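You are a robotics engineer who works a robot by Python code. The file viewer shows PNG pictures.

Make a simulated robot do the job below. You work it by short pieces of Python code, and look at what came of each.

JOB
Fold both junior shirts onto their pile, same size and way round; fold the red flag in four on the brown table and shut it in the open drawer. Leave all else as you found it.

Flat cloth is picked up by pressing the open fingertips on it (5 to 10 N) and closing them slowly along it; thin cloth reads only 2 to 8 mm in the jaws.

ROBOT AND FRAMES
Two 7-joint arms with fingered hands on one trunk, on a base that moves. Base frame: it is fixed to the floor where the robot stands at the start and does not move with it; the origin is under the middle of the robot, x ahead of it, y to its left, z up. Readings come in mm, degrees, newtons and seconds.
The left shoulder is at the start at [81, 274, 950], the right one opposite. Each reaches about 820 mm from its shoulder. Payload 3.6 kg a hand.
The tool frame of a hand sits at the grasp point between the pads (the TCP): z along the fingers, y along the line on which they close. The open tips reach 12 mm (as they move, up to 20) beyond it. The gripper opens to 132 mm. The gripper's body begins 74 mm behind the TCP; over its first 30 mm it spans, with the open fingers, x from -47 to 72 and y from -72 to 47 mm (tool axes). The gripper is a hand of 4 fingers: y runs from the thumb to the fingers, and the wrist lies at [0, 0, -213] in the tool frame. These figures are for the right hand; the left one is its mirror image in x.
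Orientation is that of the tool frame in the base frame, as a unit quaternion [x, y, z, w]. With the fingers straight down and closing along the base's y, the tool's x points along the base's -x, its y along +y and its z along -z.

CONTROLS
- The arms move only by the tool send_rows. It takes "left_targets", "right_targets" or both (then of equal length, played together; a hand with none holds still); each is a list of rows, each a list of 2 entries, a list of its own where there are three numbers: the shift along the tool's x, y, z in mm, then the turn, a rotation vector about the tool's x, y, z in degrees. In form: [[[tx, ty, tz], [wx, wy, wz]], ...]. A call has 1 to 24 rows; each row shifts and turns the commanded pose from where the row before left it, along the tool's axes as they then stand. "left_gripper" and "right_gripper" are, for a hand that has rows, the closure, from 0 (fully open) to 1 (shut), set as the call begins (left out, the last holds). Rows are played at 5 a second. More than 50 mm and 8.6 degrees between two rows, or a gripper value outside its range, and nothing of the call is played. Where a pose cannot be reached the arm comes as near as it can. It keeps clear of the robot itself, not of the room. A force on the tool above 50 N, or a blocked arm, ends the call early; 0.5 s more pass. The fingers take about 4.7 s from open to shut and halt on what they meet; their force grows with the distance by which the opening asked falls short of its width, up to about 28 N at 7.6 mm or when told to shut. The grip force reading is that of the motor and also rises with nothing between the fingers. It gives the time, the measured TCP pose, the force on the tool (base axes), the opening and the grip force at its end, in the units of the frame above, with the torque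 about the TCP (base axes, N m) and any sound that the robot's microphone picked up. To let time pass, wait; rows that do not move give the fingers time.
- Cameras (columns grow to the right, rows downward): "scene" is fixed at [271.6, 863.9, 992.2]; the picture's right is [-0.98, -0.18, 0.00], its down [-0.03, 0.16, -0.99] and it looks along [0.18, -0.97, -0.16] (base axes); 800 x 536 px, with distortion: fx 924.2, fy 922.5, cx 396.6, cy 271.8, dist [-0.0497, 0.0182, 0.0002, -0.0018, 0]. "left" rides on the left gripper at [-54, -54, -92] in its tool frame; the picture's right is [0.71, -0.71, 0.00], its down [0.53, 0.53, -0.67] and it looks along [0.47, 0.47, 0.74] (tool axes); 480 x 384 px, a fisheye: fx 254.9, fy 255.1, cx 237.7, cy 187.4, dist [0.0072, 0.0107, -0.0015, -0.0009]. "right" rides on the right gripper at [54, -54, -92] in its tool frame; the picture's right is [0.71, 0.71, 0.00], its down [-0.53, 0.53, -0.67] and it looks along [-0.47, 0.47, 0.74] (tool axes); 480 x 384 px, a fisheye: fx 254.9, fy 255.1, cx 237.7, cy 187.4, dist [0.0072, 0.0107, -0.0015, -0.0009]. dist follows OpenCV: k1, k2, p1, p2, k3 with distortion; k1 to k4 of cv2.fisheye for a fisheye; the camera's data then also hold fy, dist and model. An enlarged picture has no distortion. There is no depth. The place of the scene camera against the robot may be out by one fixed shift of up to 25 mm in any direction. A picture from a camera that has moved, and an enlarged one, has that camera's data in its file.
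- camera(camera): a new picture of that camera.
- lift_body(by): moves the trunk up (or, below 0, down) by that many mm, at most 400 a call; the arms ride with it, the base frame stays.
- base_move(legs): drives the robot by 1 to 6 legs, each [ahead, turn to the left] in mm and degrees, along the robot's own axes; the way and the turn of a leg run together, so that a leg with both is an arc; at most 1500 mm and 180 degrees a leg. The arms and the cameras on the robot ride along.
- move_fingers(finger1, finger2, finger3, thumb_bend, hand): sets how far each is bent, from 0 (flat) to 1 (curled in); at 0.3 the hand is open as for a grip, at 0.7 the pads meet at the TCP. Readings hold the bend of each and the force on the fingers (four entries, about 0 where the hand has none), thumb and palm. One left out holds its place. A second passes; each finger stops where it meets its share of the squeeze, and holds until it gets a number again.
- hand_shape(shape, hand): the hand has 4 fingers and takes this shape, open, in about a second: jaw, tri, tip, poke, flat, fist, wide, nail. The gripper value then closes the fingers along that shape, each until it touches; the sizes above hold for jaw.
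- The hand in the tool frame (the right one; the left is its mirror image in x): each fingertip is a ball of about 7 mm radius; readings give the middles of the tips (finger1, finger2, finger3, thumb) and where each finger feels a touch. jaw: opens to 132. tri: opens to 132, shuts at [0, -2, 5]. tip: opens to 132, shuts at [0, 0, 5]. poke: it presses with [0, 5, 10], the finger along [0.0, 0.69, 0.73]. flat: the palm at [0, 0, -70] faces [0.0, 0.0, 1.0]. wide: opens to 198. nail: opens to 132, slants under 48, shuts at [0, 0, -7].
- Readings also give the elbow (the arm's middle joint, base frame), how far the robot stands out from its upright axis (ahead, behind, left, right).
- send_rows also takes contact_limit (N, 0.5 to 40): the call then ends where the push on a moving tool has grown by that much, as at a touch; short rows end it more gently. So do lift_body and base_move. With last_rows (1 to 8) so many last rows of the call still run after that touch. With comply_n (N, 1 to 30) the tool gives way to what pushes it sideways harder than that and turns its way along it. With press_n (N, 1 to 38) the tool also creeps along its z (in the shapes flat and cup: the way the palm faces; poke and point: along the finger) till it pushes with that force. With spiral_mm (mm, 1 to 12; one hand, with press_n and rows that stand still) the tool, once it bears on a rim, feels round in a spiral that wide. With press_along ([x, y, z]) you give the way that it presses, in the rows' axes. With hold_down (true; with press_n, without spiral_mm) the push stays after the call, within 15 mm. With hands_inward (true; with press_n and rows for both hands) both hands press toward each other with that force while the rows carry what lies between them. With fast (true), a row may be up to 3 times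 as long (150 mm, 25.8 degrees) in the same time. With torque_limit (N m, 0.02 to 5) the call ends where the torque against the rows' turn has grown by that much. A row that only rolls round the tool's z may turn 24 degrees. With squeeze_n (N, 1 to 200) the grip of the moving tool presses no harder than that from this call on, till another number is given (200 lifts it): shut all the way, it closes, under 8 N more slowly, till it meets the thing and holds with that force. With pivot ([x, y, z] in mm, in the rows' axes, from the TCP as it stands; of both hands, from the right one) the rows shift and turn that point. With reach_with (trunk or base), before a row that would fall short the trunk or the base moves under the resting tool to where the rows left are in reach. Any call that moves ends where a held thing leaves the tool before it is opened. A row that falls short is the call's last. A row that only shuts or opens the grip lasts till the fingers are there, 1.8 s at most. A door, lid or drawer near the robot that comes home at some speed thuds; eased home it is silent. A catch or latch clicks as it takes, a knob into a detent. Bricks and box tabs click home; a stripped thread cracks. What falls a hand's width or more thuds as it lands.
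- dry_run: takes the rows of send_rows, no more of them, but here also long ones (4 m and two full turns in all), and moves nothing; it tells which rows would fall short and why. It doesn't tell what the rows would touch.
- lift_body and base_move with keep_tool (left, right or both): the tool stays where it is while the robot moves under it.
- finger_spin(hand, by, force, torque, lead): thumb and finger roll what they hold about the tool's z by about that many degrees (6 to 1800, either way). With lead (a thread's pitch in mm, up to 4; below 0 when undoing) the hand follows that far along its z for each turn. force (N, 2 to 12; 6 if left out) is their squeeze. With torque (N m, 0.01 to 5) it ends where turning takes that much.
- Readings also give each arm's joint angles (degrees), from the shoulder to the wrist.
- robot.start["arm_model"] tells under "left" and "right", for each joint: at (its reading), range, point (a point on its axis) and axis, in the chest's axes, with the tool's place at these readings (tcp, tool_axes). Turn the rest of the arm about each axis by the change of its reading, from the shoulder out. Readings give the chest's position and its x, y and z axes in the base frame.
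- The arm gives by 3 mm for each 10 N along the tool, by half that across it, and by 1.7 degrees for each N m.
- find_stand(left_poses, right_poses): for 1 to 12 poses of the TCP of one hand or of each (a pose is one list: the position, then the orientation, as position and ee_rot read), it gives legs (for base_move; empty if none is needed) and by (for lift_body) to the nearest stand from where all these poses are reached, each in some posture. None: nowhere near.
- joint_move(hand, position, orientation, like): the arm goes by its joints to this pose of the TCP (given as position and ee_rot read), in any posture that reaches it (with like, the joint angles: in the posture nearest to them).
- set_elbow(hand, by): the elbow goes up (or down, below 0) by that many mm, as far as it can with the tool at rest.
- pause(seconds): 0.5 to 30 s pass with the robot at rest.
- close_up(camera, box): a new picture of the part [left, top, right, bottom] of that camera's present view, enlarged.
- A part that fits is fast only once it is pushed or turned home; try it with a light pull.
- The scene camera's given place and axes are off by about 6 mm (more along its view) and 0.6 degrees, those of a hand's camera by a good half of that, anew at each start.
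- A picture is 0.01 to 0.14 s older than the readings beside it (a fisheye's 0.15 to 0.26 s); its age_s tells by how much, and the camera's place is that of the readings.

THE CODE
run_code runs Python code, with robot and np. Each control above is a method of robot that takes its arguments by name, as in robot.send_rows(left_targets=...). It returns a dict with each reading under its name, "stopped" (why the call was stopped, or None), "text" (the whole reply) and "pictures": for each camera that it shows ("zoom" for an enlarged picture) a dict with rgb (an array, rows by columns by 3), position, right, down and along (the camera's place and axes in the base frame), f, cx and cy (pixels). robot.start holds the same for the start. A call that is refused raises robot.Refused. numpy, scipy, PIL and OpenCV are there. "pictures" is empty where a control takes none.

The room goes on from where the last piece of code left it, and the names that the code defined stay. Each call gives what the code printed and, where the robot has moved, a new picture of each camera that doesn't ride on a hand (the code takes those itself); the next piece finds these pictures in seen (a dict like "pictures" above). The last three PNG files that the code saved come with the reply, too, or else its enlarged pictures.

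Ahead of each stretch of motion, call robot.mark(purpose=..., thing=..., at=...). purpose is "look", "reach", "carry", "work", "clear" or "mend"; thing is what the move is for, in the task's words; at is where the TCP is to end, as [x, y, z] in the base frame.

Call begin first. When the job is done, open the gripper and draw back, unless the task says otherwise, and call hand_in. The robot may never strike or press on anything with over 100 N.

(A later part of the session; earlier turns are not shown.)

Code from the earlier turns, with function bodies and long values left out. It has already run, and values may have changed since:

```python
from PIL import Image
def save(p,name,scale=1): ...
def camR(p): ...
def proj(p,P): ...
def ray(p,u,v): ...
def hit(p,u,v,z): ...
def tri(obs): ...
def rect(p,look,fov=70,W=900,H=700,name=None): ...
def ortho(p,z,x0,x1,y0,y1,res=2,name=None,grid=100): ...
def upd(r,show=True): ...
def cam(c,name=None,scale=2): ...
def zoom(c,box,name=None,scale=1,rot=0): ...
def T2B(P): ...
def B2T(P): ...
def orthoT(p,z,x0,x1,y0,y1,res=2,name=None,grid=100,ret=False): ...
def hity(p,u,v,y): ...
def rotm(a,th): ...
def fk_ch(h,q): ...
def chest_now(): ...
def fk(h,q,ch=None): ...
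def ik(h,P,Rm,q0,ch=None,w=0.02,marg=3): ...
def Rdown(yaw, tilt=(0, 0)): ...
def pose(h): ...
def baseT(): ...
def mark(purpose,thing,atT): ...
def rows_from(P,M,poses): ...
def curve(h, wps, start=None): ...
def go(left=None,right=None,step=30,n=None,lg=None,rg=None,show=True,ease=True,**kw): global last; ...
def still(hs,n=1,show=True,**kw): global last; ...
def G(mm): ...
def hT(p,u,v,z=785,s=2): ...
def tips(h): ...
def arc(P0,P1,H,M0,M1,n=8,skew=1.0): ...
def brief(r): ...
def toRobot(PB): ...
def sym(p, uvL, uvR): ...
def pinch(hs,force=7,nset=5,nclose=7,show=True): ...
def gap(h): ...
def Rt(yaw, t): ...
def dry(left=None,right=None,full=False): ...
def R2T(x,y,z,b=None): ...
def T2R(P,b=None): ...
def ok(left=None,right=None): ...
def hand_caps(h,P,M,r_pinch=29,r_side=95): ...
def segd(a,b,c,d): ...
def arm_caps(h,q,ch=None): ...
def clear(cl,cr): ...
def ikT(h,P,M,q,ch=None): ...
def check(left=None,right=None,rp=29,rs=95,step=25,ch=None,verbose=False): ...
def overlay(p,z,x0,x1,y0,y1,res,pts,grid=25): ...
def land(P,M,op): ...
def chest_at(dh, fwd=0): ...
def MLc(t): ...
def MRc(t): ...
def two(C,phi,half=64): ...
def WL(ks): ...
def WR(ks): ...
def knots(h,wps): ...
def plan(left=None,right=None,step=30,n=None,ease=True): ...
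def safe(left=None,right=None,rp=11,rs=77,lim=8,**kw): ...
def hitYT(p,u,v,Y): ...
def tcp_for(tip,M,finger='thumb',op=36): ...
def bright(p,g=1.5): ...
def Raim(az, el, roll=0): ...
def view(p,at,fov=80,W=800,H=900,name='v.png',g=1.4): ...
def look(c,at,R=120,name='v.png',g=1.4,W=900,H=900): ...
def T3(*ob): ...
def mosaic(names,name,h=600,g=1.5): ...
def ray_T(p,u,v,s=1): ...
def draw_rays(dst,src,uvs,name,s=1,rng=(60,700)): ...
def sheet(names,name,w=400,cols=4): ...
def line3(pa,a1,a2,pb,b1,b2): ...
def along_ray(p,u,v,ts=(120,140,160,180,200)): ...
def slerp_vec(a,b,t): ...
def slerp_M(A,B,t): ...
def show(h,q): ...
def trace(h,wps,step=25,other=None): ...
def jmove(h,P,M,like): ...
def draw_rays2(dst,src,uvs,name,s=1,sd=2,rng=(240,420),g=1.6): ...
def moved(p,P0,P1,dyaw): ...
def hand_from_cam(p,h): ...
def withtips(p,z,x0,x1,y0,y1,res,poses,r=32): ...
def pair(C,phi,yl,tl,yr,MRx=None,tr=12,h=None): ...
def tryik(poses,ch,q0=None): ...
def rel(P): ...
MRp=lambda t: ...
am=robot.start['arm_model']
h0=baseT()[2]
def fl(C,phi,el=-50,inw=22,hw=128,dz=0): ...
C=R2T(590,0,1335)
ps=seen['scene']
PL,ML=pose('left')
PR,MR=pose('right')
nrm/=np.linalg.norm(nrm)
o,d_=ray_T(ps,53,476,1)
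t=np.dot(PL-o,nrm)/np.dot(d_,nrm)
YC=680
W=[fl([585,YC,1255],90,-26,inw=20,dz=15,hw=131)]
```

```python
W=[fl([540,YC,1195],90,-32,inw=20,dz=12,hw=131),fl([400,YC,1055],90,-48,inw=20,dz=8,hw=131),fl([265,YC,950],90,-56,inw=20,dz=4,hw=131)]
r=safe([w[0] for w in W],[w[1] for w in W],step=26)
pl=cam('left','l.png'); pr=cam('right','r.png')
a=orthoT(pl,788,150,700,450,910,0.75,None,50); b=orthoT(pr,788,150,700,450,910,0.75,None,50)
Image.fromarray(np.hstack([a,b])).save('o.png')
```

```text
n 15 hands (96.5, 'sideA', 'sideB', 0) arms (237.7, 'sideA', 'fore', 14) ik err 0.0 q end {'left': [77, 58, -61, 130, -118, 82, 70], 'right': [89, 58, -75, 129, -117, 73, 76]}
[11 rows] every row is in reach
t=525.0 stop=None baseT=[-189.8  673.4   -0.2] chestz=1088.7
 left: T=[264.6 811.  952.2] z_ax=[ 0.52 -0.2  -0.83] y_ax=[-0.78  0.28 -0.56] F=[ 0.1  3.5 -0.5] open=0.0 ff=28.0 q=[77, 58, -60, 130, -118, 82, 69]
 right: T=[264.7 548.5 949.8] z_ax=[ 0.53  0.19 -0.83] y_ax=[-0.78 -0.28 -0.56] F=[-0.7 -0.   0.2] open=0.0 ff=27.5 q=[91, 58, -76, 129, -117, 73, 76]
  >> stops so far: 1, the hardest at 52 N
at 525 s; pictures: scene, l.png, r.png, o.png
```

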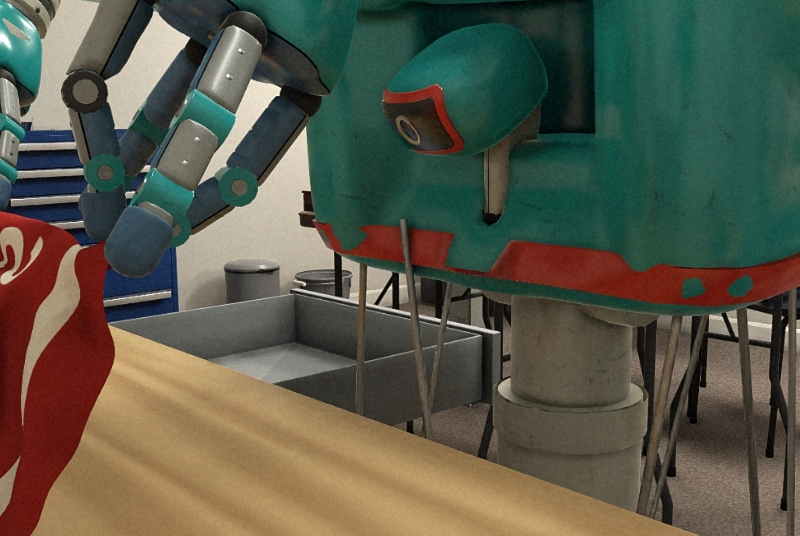

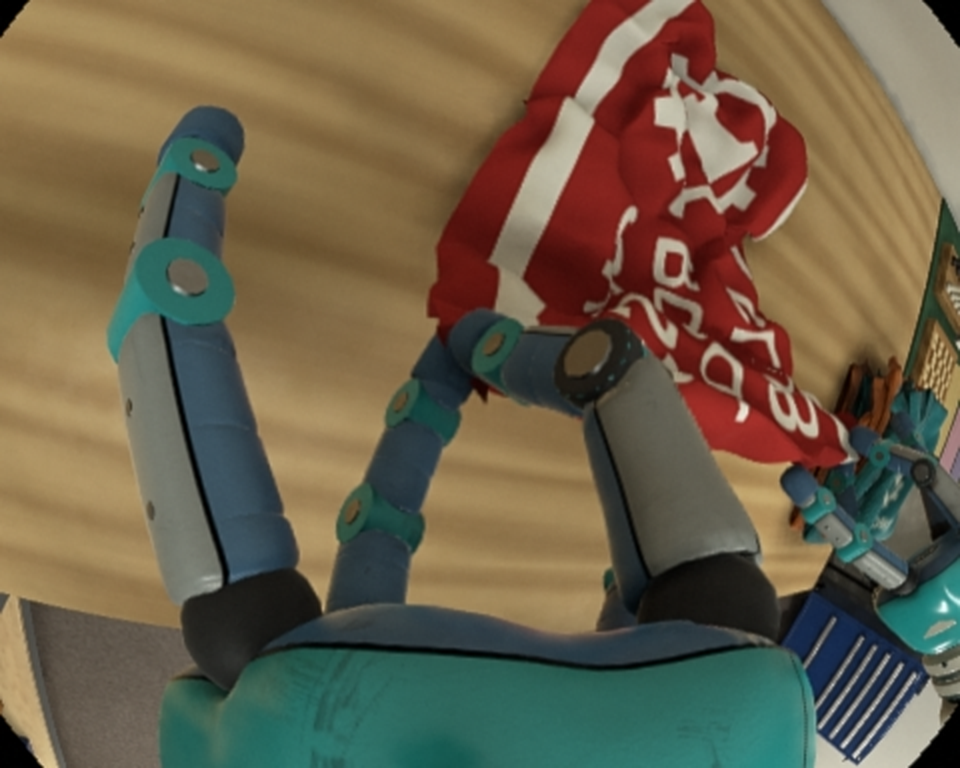

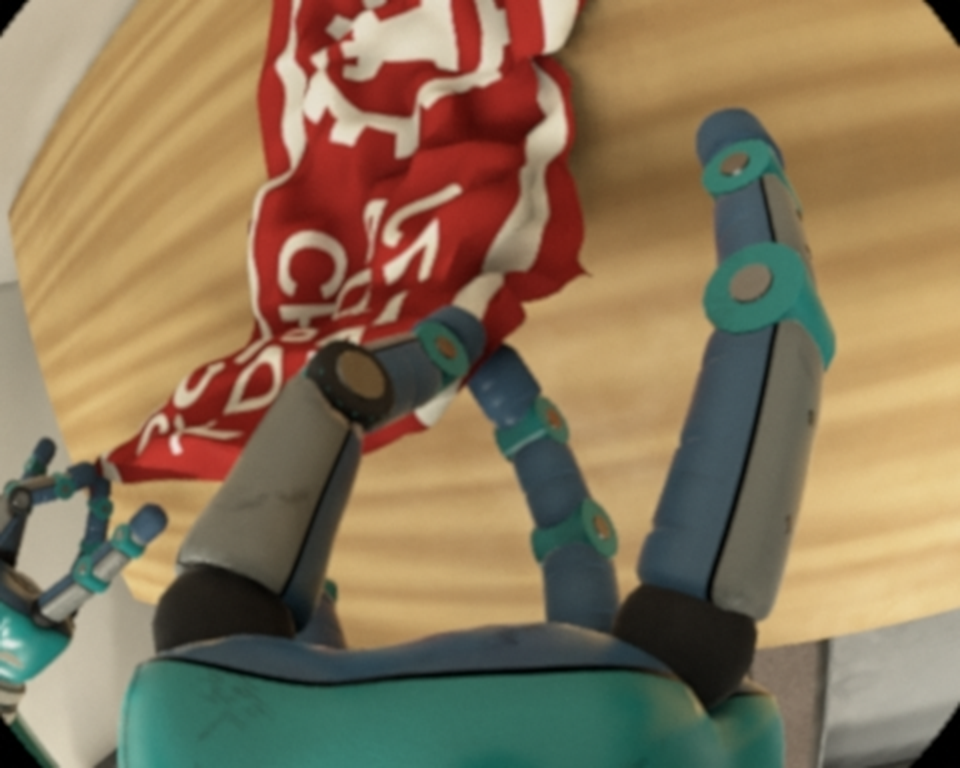

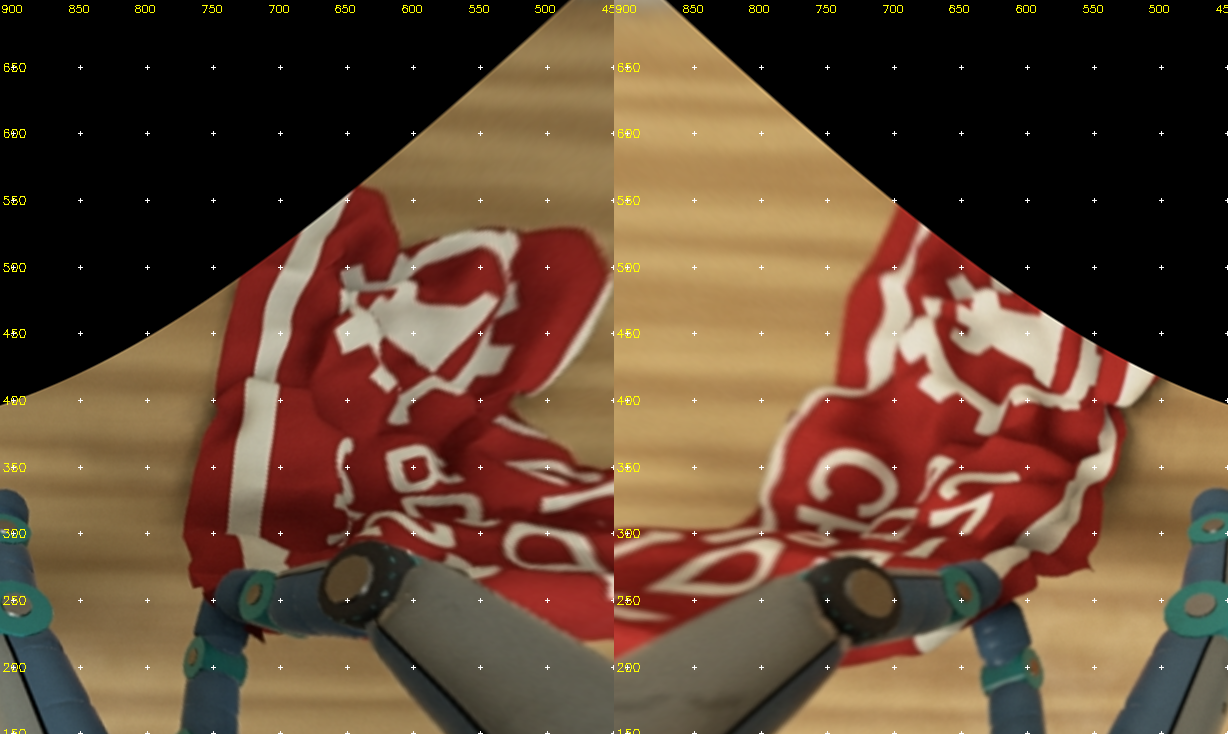

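```python
for x,el in [(110,-85),(80,-95),(55,-105)]:
    W=[fl([180,YC,865],90,-70,inw=20,hw=132),(( np.array([x,YC+134,808.]),Rt(155,-(90+el))),(np.array([x,YC-134,808.]),Rt(205,-(90+el))))]
    print(x,el); check([w[0] for w in W],[w[1] for w in W],rp=11,rs=77); dry([w[0] for w in W],[w[1] for w in W])
```

```text
110 -85
n 9 hands (97.9, 'sideA', 'sideB', 0) arms (195.5, 'fore', 'wrist', 8) ik err 0.0 q end {'left': [67, 48, -74, 137, -113, 89, 77], 'right': [81, 46, -87, 135, -110, 78, 82]}
[6 rows] every row is in reach
80 -95
n 10 hands (97.9, 'sideA', 'sideB', 0) arms (164.1, 'fore', 'wrist', 9) ik err 0.0 q end {'left': [68, 44, -74, 135, -103, 92, 78], 'right': [81, 43, -87, 133, -99, 80, 81]}
[7 rows] every row is in reach
55 -105
n 12 hands (98.0, 'sideA', 'sideB', 0) arms (132.7, 'fore', 'wrist', 11) ik err 0.0 q end {'left': [68, 41, -74, 131, -94, 95, 78], 'right': [81, 40, -86, 129, -89, 82, 79]}
[9 rows] every row is in reach
at 525 s; pictures: scene
```

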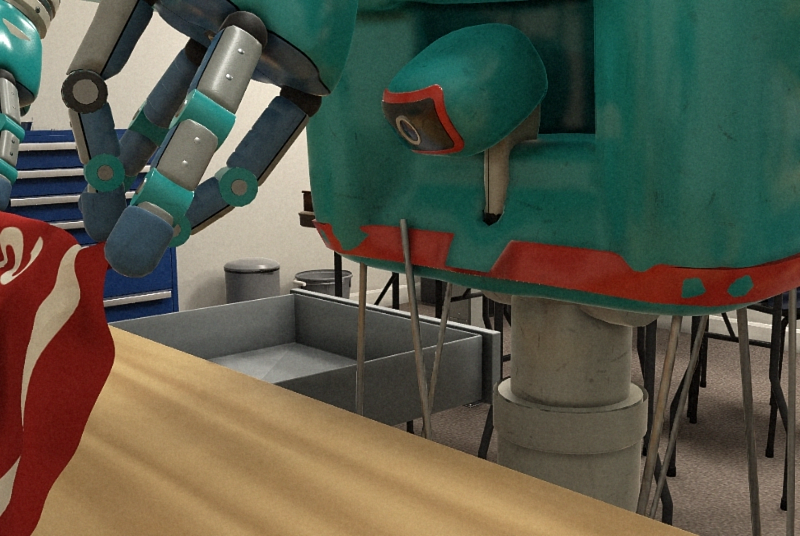

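```python
W=[fl([185,YC-4,868],90,-70,inw=20,hw=132),((np.array([74,YC+124,806.]),Rt(155,2)),(np.array([90,YC-144,808.]),Rt(205,0)))]
r=safe([w[0] for w in W],[w[1] for w in W],step=22)
pl=cam('left','l.png'); pr=cam('right','r.png')
print(gap('left'),gap('right'))
```

```text
n 9 hands (98.0, 'sideA', 'sideB', 0) arms (177.0, 'fore', 'wrist', 8) ik err 0.0 q end {'left': [67, 43, -75, 137, -107, 93, 81], 'right': [81, 47, -87, 136, -105, 79, 82]}
[6 rows] every row is in reach
t=528.8 stop=None baseT=[-189.8  673.4   -0.2] chestz=1089.3
 left: T=[ 75.3 804.6 805.2] z_ax=[-0.03  0.02 -1.  ] y_ax=[-0.91  0.42  0.03] F=[-0.2 -0.2  0. ] open=0.0 ff=27.9 q=[67, 42, -75, 137, -107, 93, 81]
 right: T=[ 89.7 534.3 807.7] z_ax=[-0.01 -0.01 -1.  ] y_ax=[-0.9  -0.43  0.01] F=[-0.1 -0.2  0.1] open=0.0 ff=28.0 q=[81, 47, -87, 136, -104, 79, 81]
  >> stops so far: 1, the hardest at 52 N
7.0 11.9
at 529 s; pictures: scene, l.png, r.png
```

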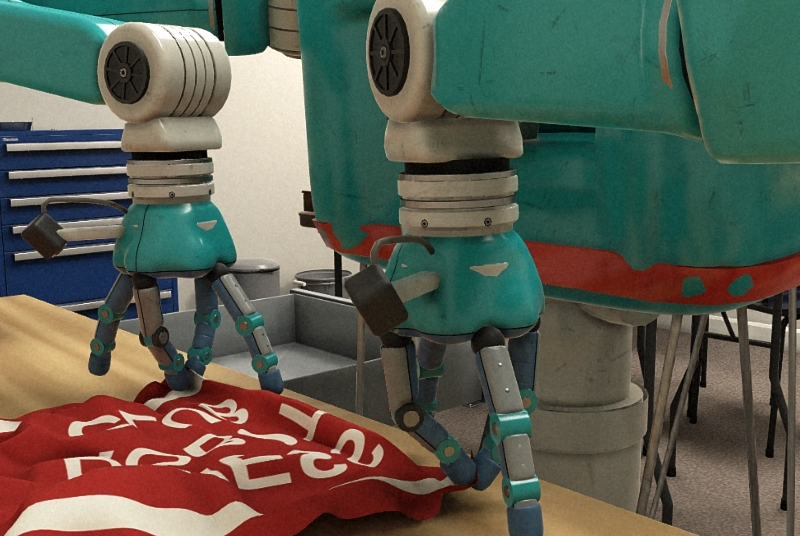

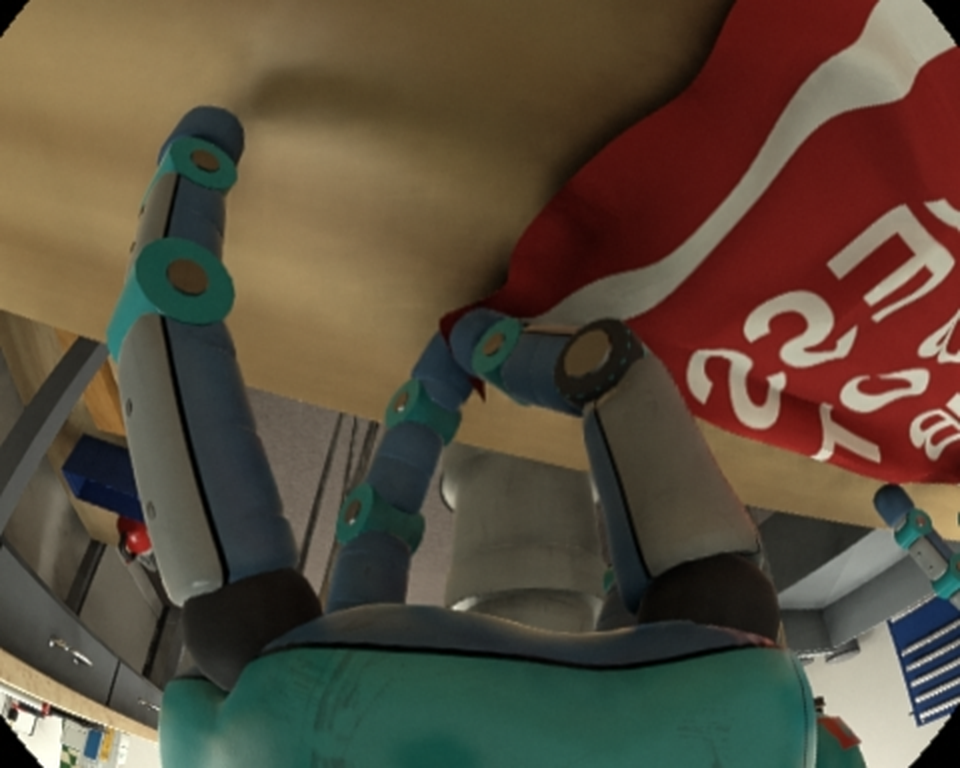

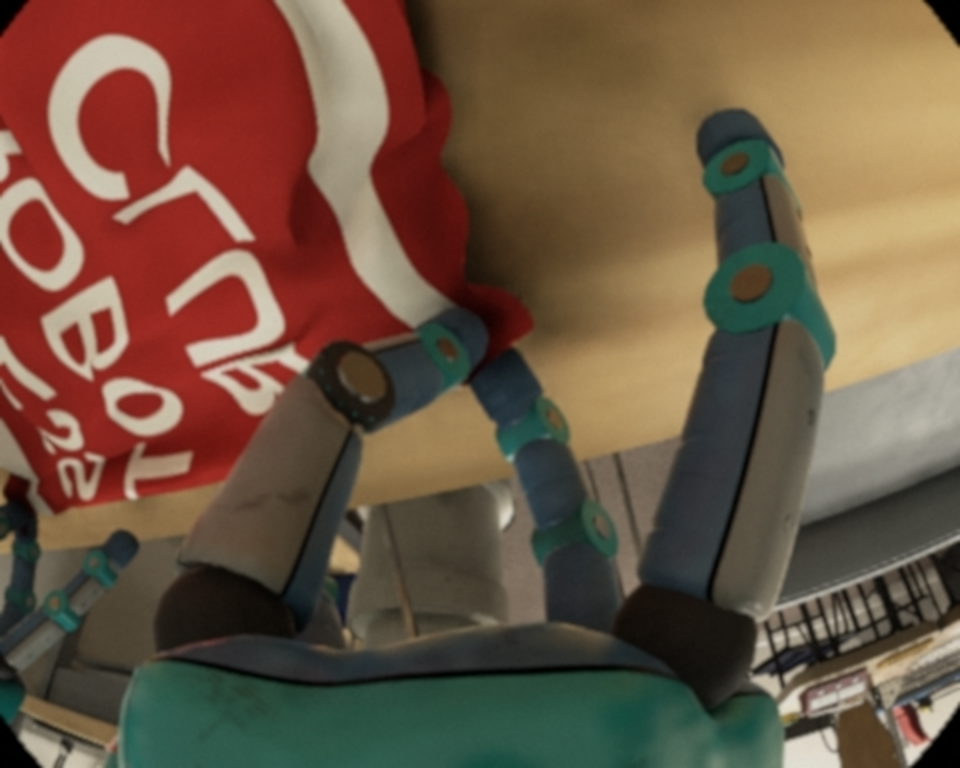

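```python
va=look('left',[90,670,800],130,'a.png',1.4); vb=look('right',[90,670,800],130,'b.png',1.4); vs=zoom('scene',[60,330,520,536],'z.png')
```

```text
at 529 s; pictures: a.png, b.png, z.png
```

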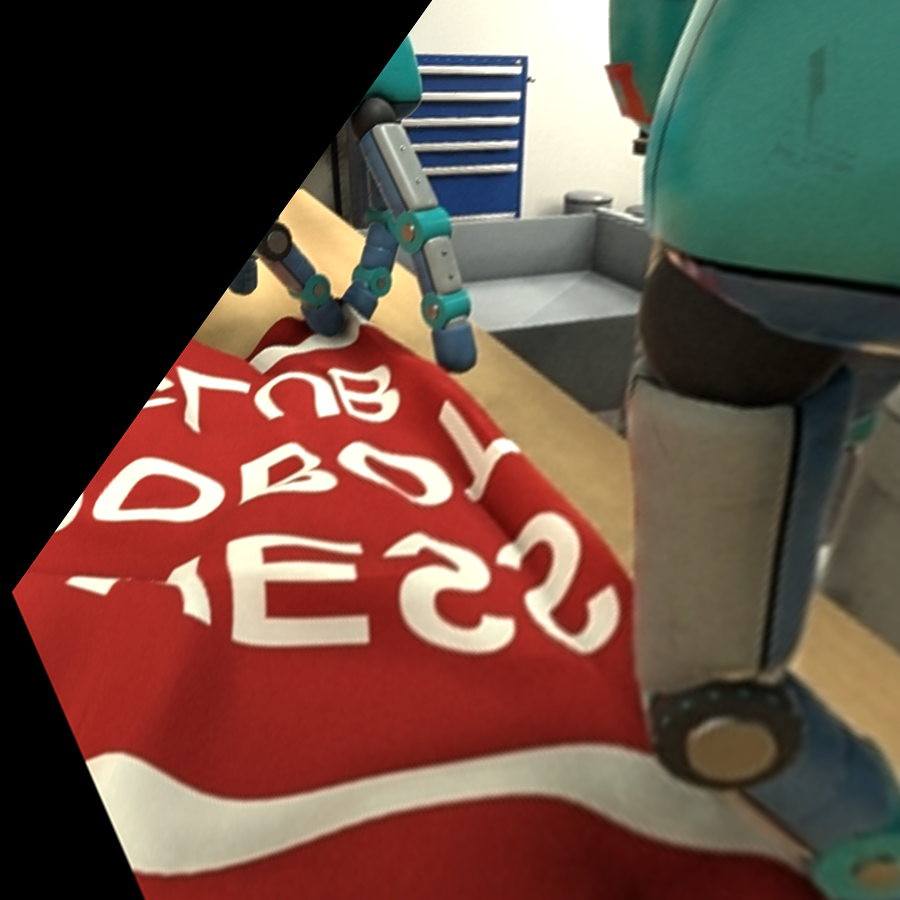

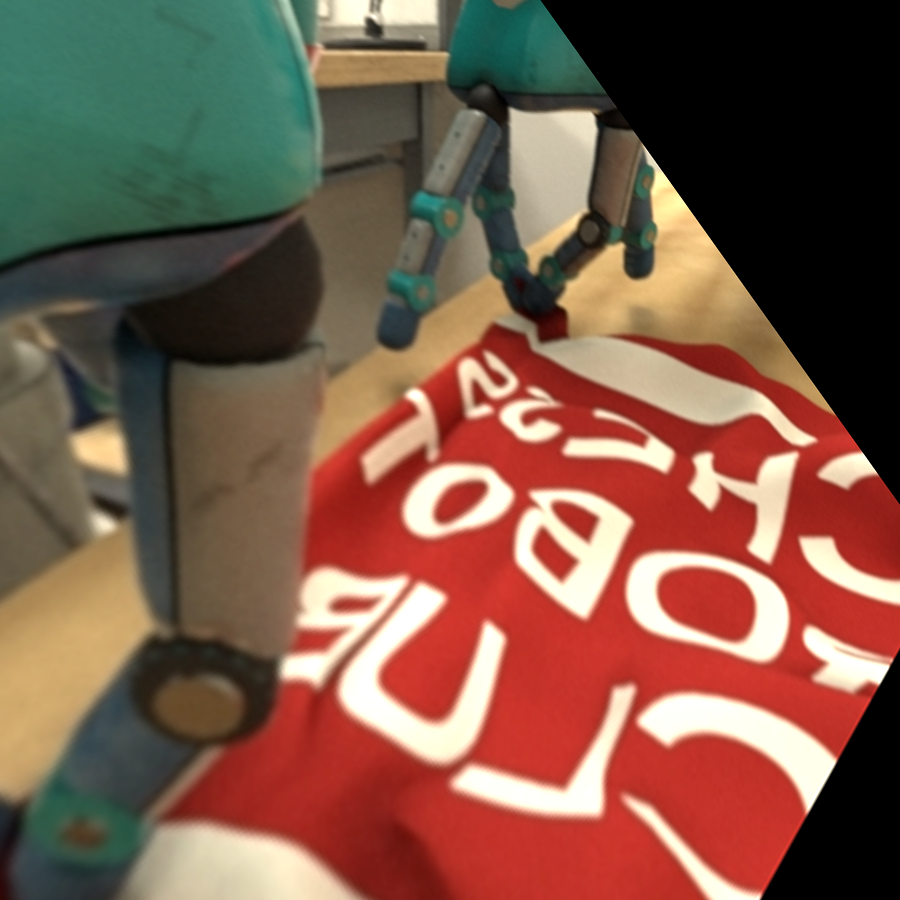

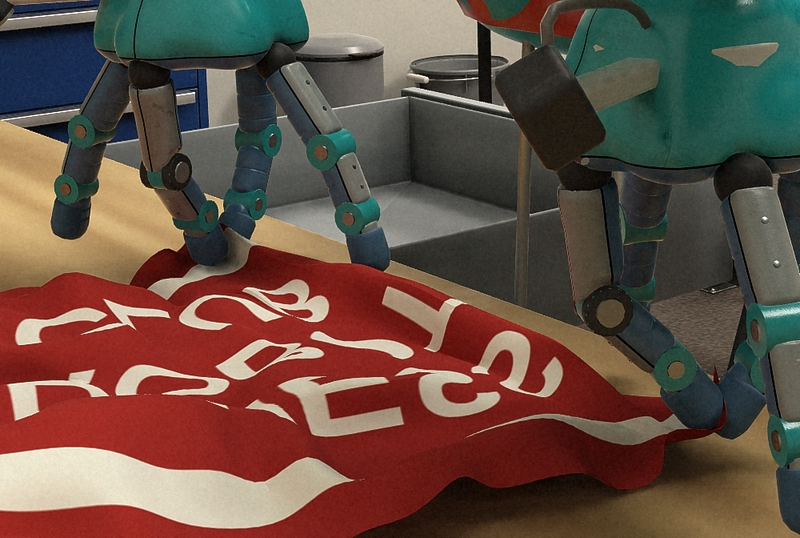

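```python
L=[(np.array([100,803,868.]),Rt(155,0))]; R=[(np.array([116,536,868.]),Rt(205,0))]
r=safe(L,R,step=14)
va=look('left',[105,670,850],130,'a.png',1.4); vb=look('right',[105,670,850],130,'b.png',1.4); vs=zoom('scene',[40,250,520,536],'z.png')
```

```text
n 3 hands (109.4, 'sideA', 'sideB', 2) arms (178.2, 'fore', 'wrist', 0) ik err 0.0 q end {'left': [74, 45, -66, 136, -96, 95, 79], 'right': [87, 51, -80, 134, -92, 81, 76]}
[2 rows] every row is in reach
t=530.2 stop=None baseT=[-189.8  673.4   -0.2] chestz=1090.2
 left: T=[100.7 803.1 868.1] z_ax=[ 0.  0. -1.] y_ax=[-0.91  0.42  0.  ] F=[-0.3  0.1  0. ] open=0.0 ff=27.8 q=[74, 46, -67, 136, -96, 95, 79]
 right: T=[116.5 536.  868.6] z_ax=[-0.  0. -1.] y_ax=[-0.91 -0.42  0.  ] F=[-0.3  0.3  0. ] open=0.0 ff=28.2 q=[87, 51, -80, 134, -92, 81, 76]
  >> stops so far: 1, the hardest at 52 N
at 531 s; pictures: scene, a.png, b.png, z.png
```

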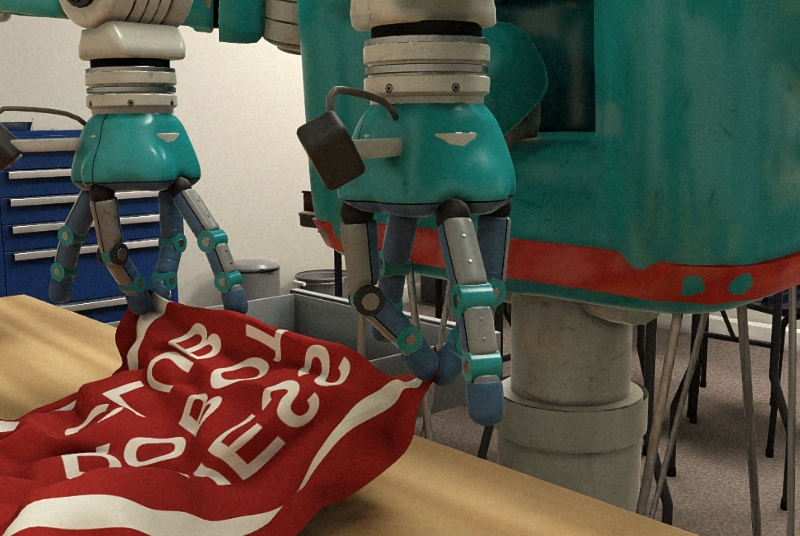

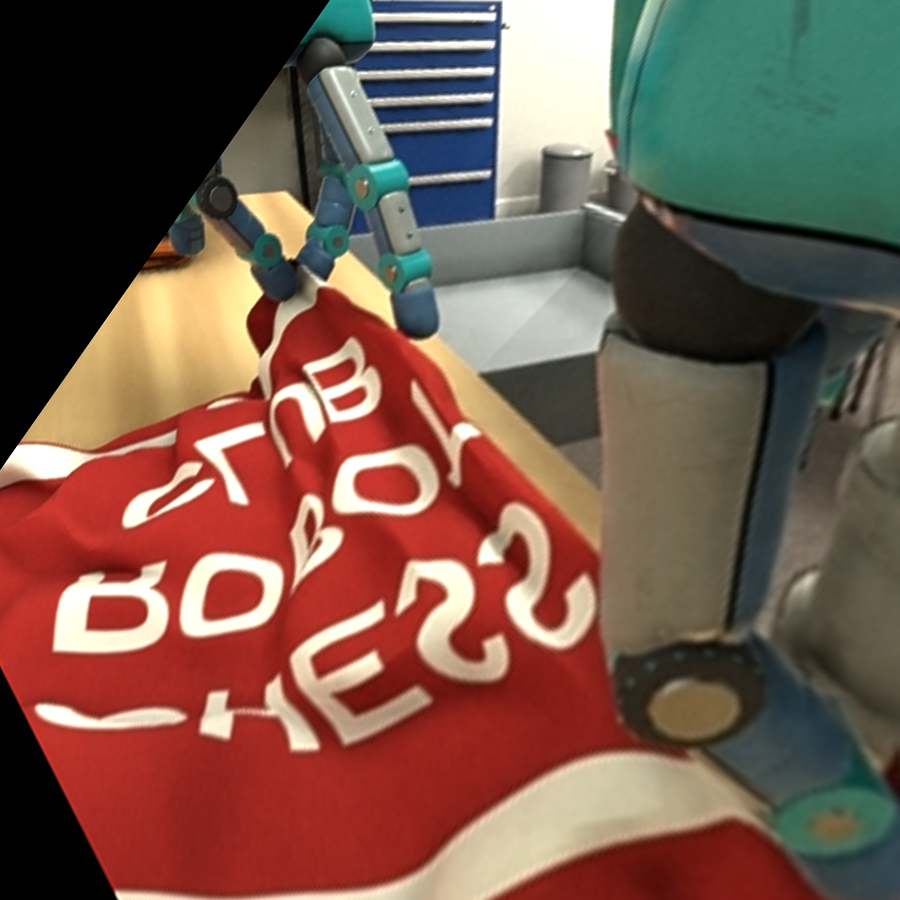

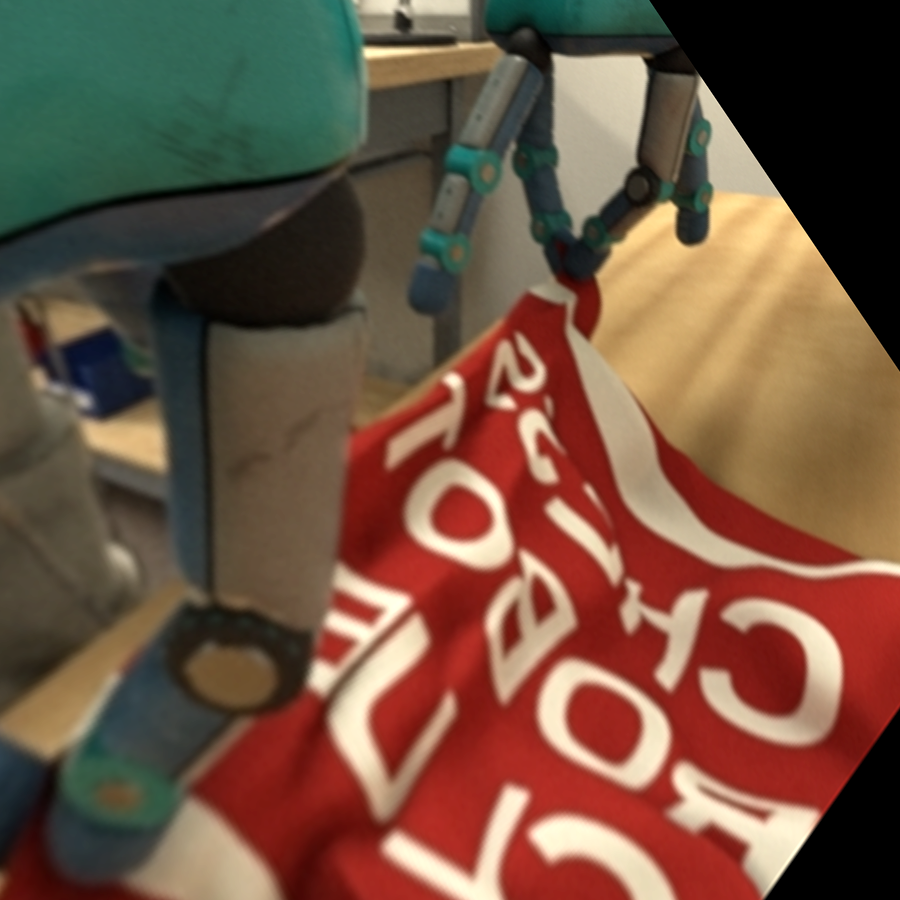

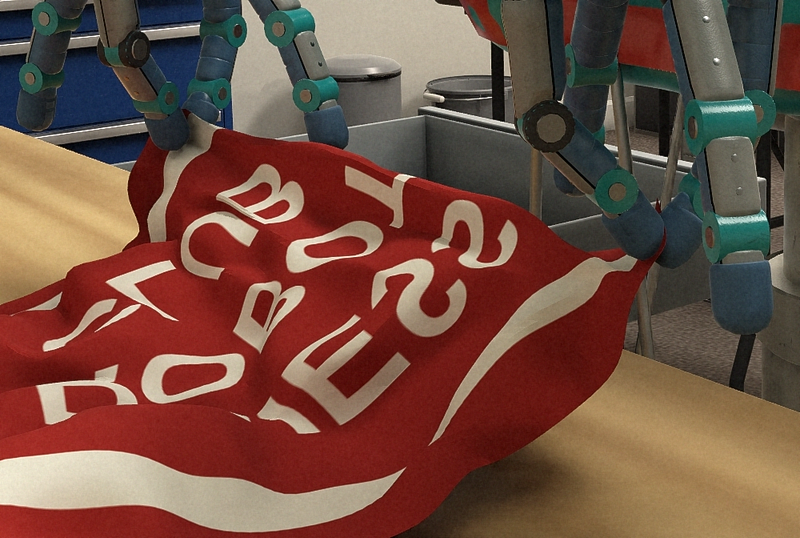

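```python
L=[(np.array([102,803,830.]),Rt(155,0)),(np.array([122,802,814.]),Rt(155,1)),(np.array([150,801,803.]),Rt(155,2))]
R=[(np.array([118,536,832.]),Rt(205,0)),(np.array([142,537,816.]),Rt(205,1)),(np.array([174,538,805.]),Rt(205,2))]
r=safe(L,R,step=10)
va=look('left',[140,670,795],130,'a.png',1.4); vb=look('right',[140,670,795],130,'b.png',1.4); vs=zoom('scene',[0,300,460,536],'z.png')
```

```text
n 4 hands (106.8, 'sideA', 'sideB', 3) arms (169.8, 'fore', 'wrist', 3) ik err 0.0 q end {'left': [69, 43, -73, 122, -104, 90, 67], 'right': [81, 46, -85, 118, -97, 78, 63]}
[3 rows] every row is in reach
t=533.2 stop=None baseT=[-189.8  673.4   -0.2] chestz=1090.5
 left: T=[149.4 801.  802.4] z_ax=[-0.03  0.01 -1.  ] y_ax=[-0.91  0.42  0.03] F=[-0.2 -0.2 -0.3] open=0.0 ff=28.1 q=[69, 44, -73, 123, -104, 90, 67]
 right: T=[173.5 538.2 804.6] z_ax=[-0.03 -0.01 -1.  ] y_ax=[-0.9  -0.43  0.03] F=[-0.5  0.1  0. ] open=0.0 ff=28.0 q=[81, 46, -85, 118, -98, 77, 64]
  >> stops so far: 1, the hardest at 52 N
at 534 s; pictures: scene, a.png, b.png, z.png
```

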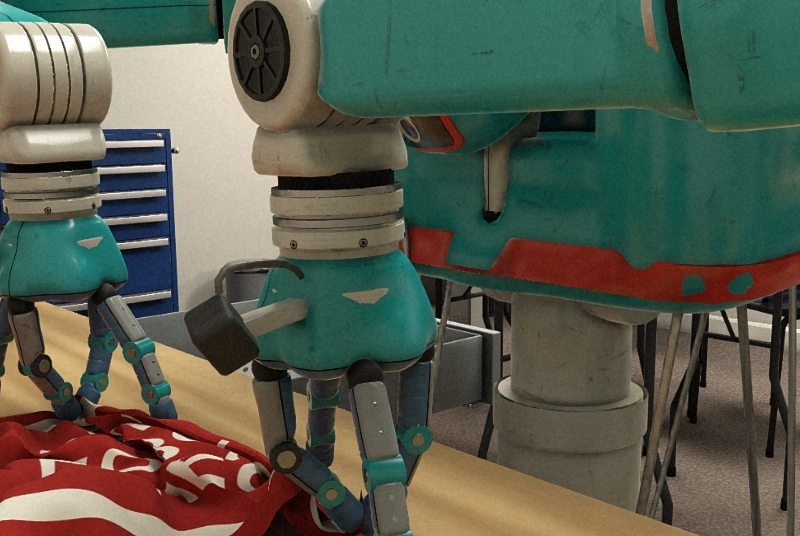

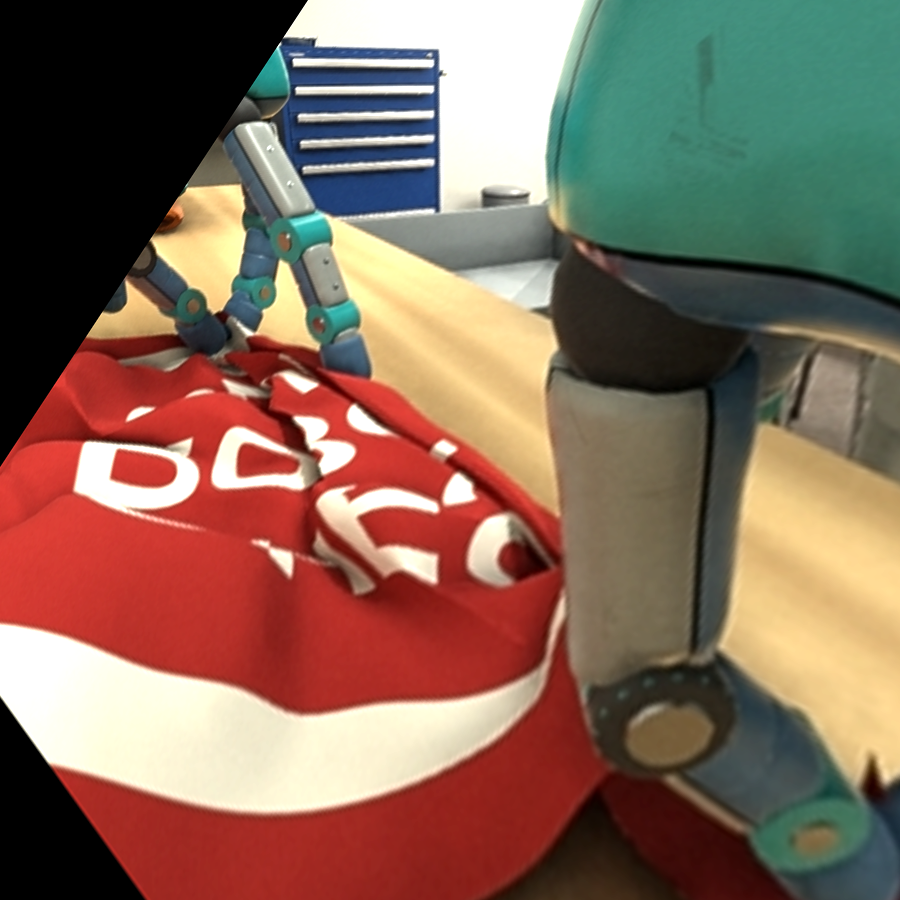

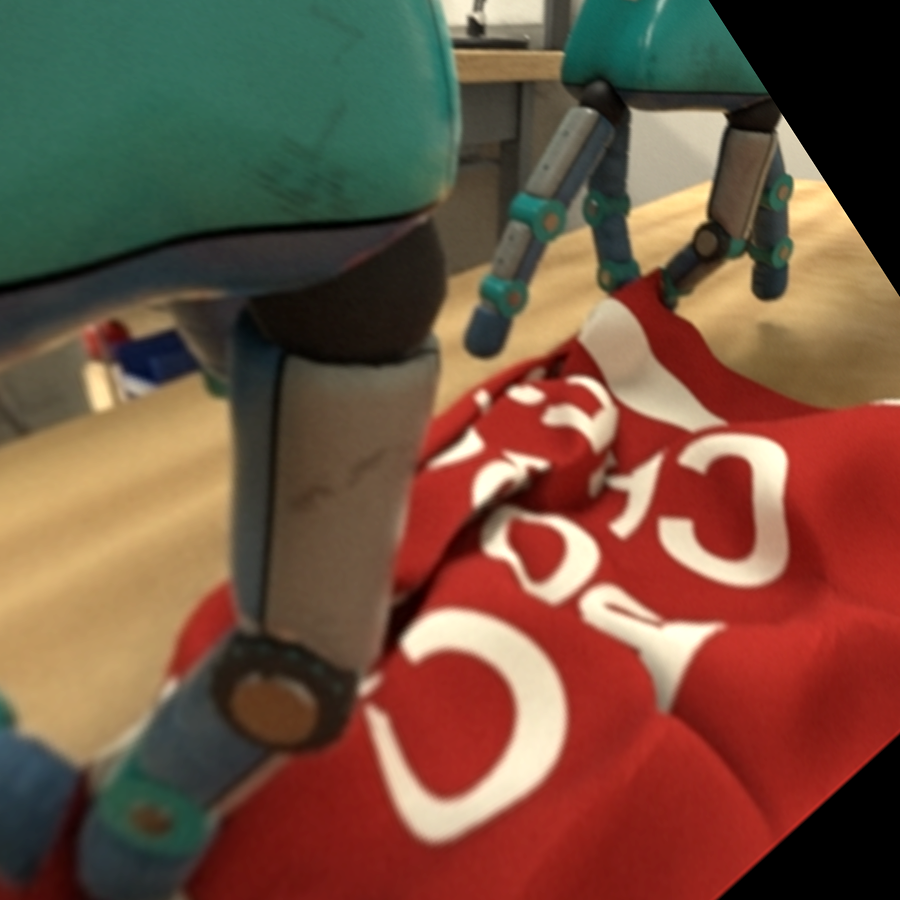

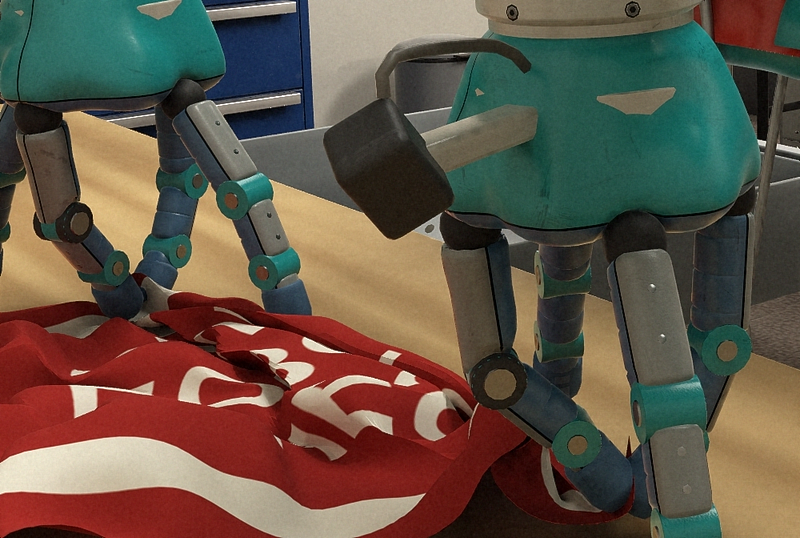

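```python
L=[(np.array([115,802,835.]),Rt(155,0)),(np.array([84,800,846.]),Rt(155,0))]
R=[(np.array([132,537,838.]),Rt(205,0)),(np.array([100,538,850.]),Rt(205,0))]
r=safe(L,R,step=14,show=False)
mark('clear','red flag',[330,680,960])
L=[(np.array([80,804,848.]),Rt(155,0))]; R=[(np.array([96,534,852.]),Rt(205,0))]
r=go(L,R,n=5,lg=G(46),rg=G(46))
va=look('left',[100,670,795],130,'a.png',1.4); vb=look('right',[100,600,795],130,'b.png',1.4); vs=zoom('scene',[0,300,520,536],'z.png')
```

```text
n 3 hands (104.5, 'sideA', 'sideB', 2) arms (174.5, 'fore', 'wrist', 2) ik err 0.0 q end {'left': [72, 44, -70, 138, -101, 94, 82], 'right': [85, 49, -82, 136, -97, 81, 79]}
[2 rows] every row is in reach
t=537.0 stop=None baseT=[-189.8  673.4   -0.2] chestz=1090.7
 left: T=[ 80.2 804.1 847.8] z_ax=[ 0.  0. -1.] y_ax=[-0.91  0.42 -0.  ] F=[-0.2  0.1  0.1] open=47.6 ff=0.1 q=[72, 44, -70, 139, -101, 95, 83]
 right: T=[ 95.6 534.2 851.6] z_ax=[-0.  0. -1.] y_ax=[-0.91 -0.42  0.  ] F=[-0.1  0.  -0.2] open=47.8 ff=0.1 q=[85, 50, -82, 137, -96, 80, 80]
  >> stops so far: 1, the hardest at 52 N
at 537 s; pictures: scene, a.png, b.png, z.png
```

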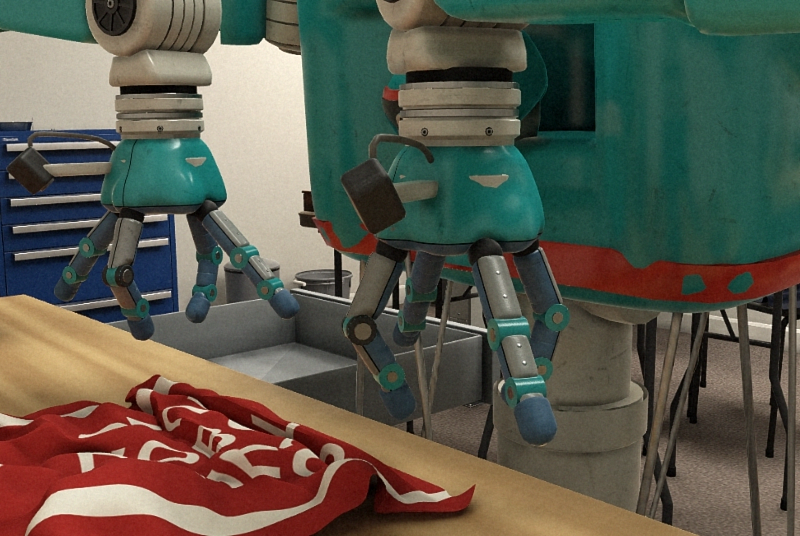

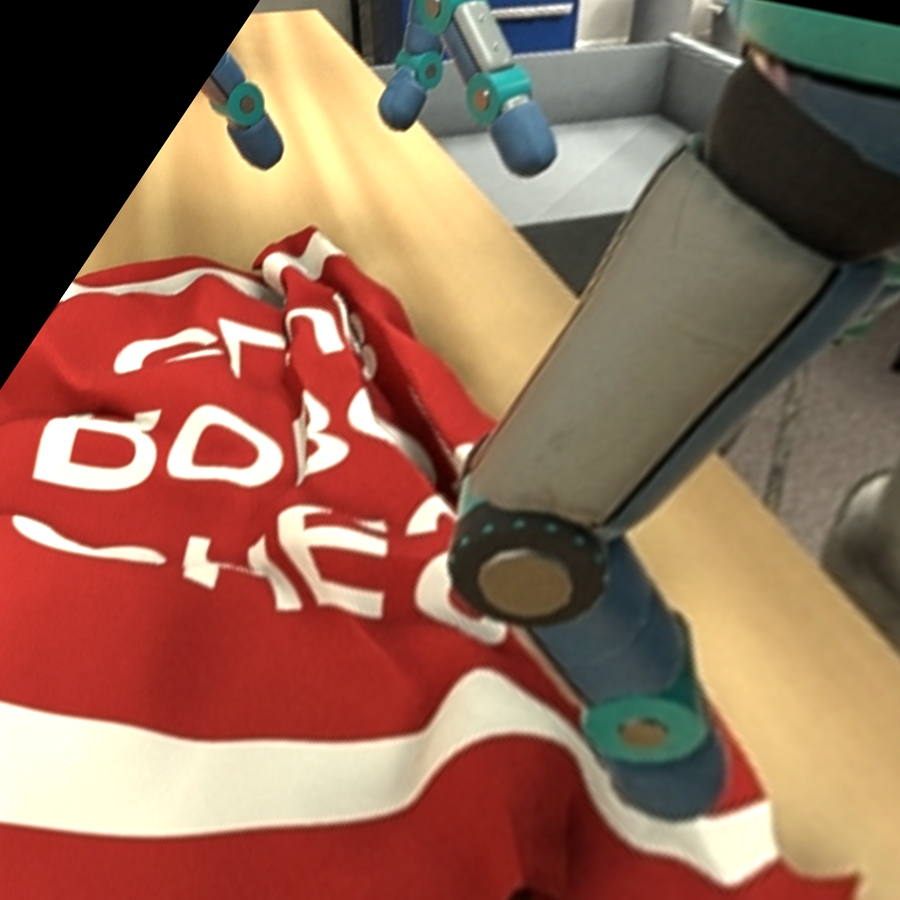

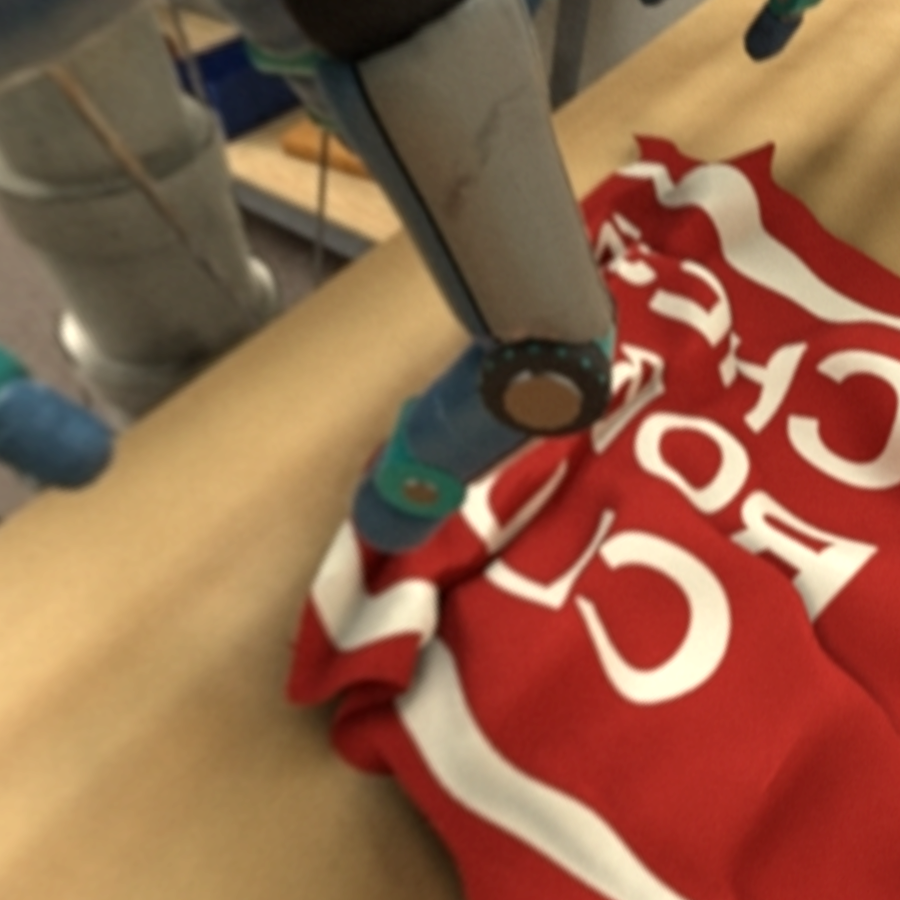

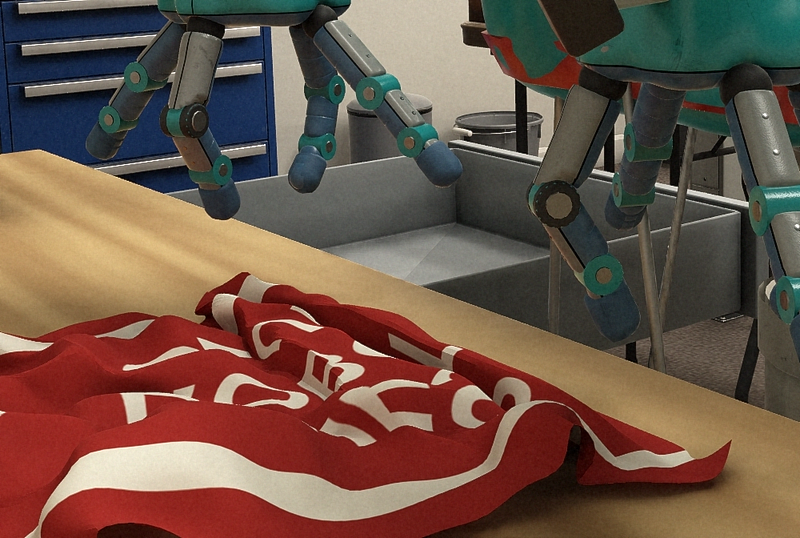

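```python
mark('reach','red flag',[450,780,800])
L=[(np.array([130,806,920.]),Rdown(165,(6,0))),(np.array([320,790,1010.]),Rdown(185,(20,-8)))]
R=[(np.array([140,532,920.]),Rdown(195,(6,0))),(np.array([320,520,1010.]),Rdown(175,(20,8)))]
r=safe(L,R,rp=29,rs=95,step=30)
pl=cam('left','l.png'); pr=cam('right','r.png')
a=orthoT(pl,792,30,560,430,880,0.7,None,50); b=orthoT(pr,792,30,560,430,880,0.7,None,50)
Image.fromarray(np.hstack([a,b])).save('o.png')
```

```text
n 10 hands (66.2, 'sideA', 'sideB', 9) arms (184.2, 'fore', 'wrist', 0) ik err 0.0 q end {'left': [86, 48, -56, 104, -100, 91, 78], 'right': [96, 58, -71, 106, -92, 79, 75]}
[8 rows] every row is in reach
t=539.6 stop=None baseT=[-189.9  673.4   -0.2] chestz=1090.2
 left: T=[ 319.2  791.3 1010.9] z_ax=[ 0.34 -0.14 -0.93] y_ax=[-0.94 -0.11 -0.33] F=[-0.2  2.1 -0.1] open=47.6 ff=0.0 q=[86, 48, -56, 104, -100, 92, 78]
 right: T=[ 320.1  520.9 1010.4] z_ax=[ 0.35  0.14 -0.93] y_ax=[-0.94  0.11 -0.33] F=[-0.9 -0.  -0.3] open=47.6 ff=0.1 q=[95, 58, -70, 106, -92, 79, 75]
  >> stops so far: 1, the hardest at 52 N
at 540 s; pictures: scene, l.png, r.png, o.png
```

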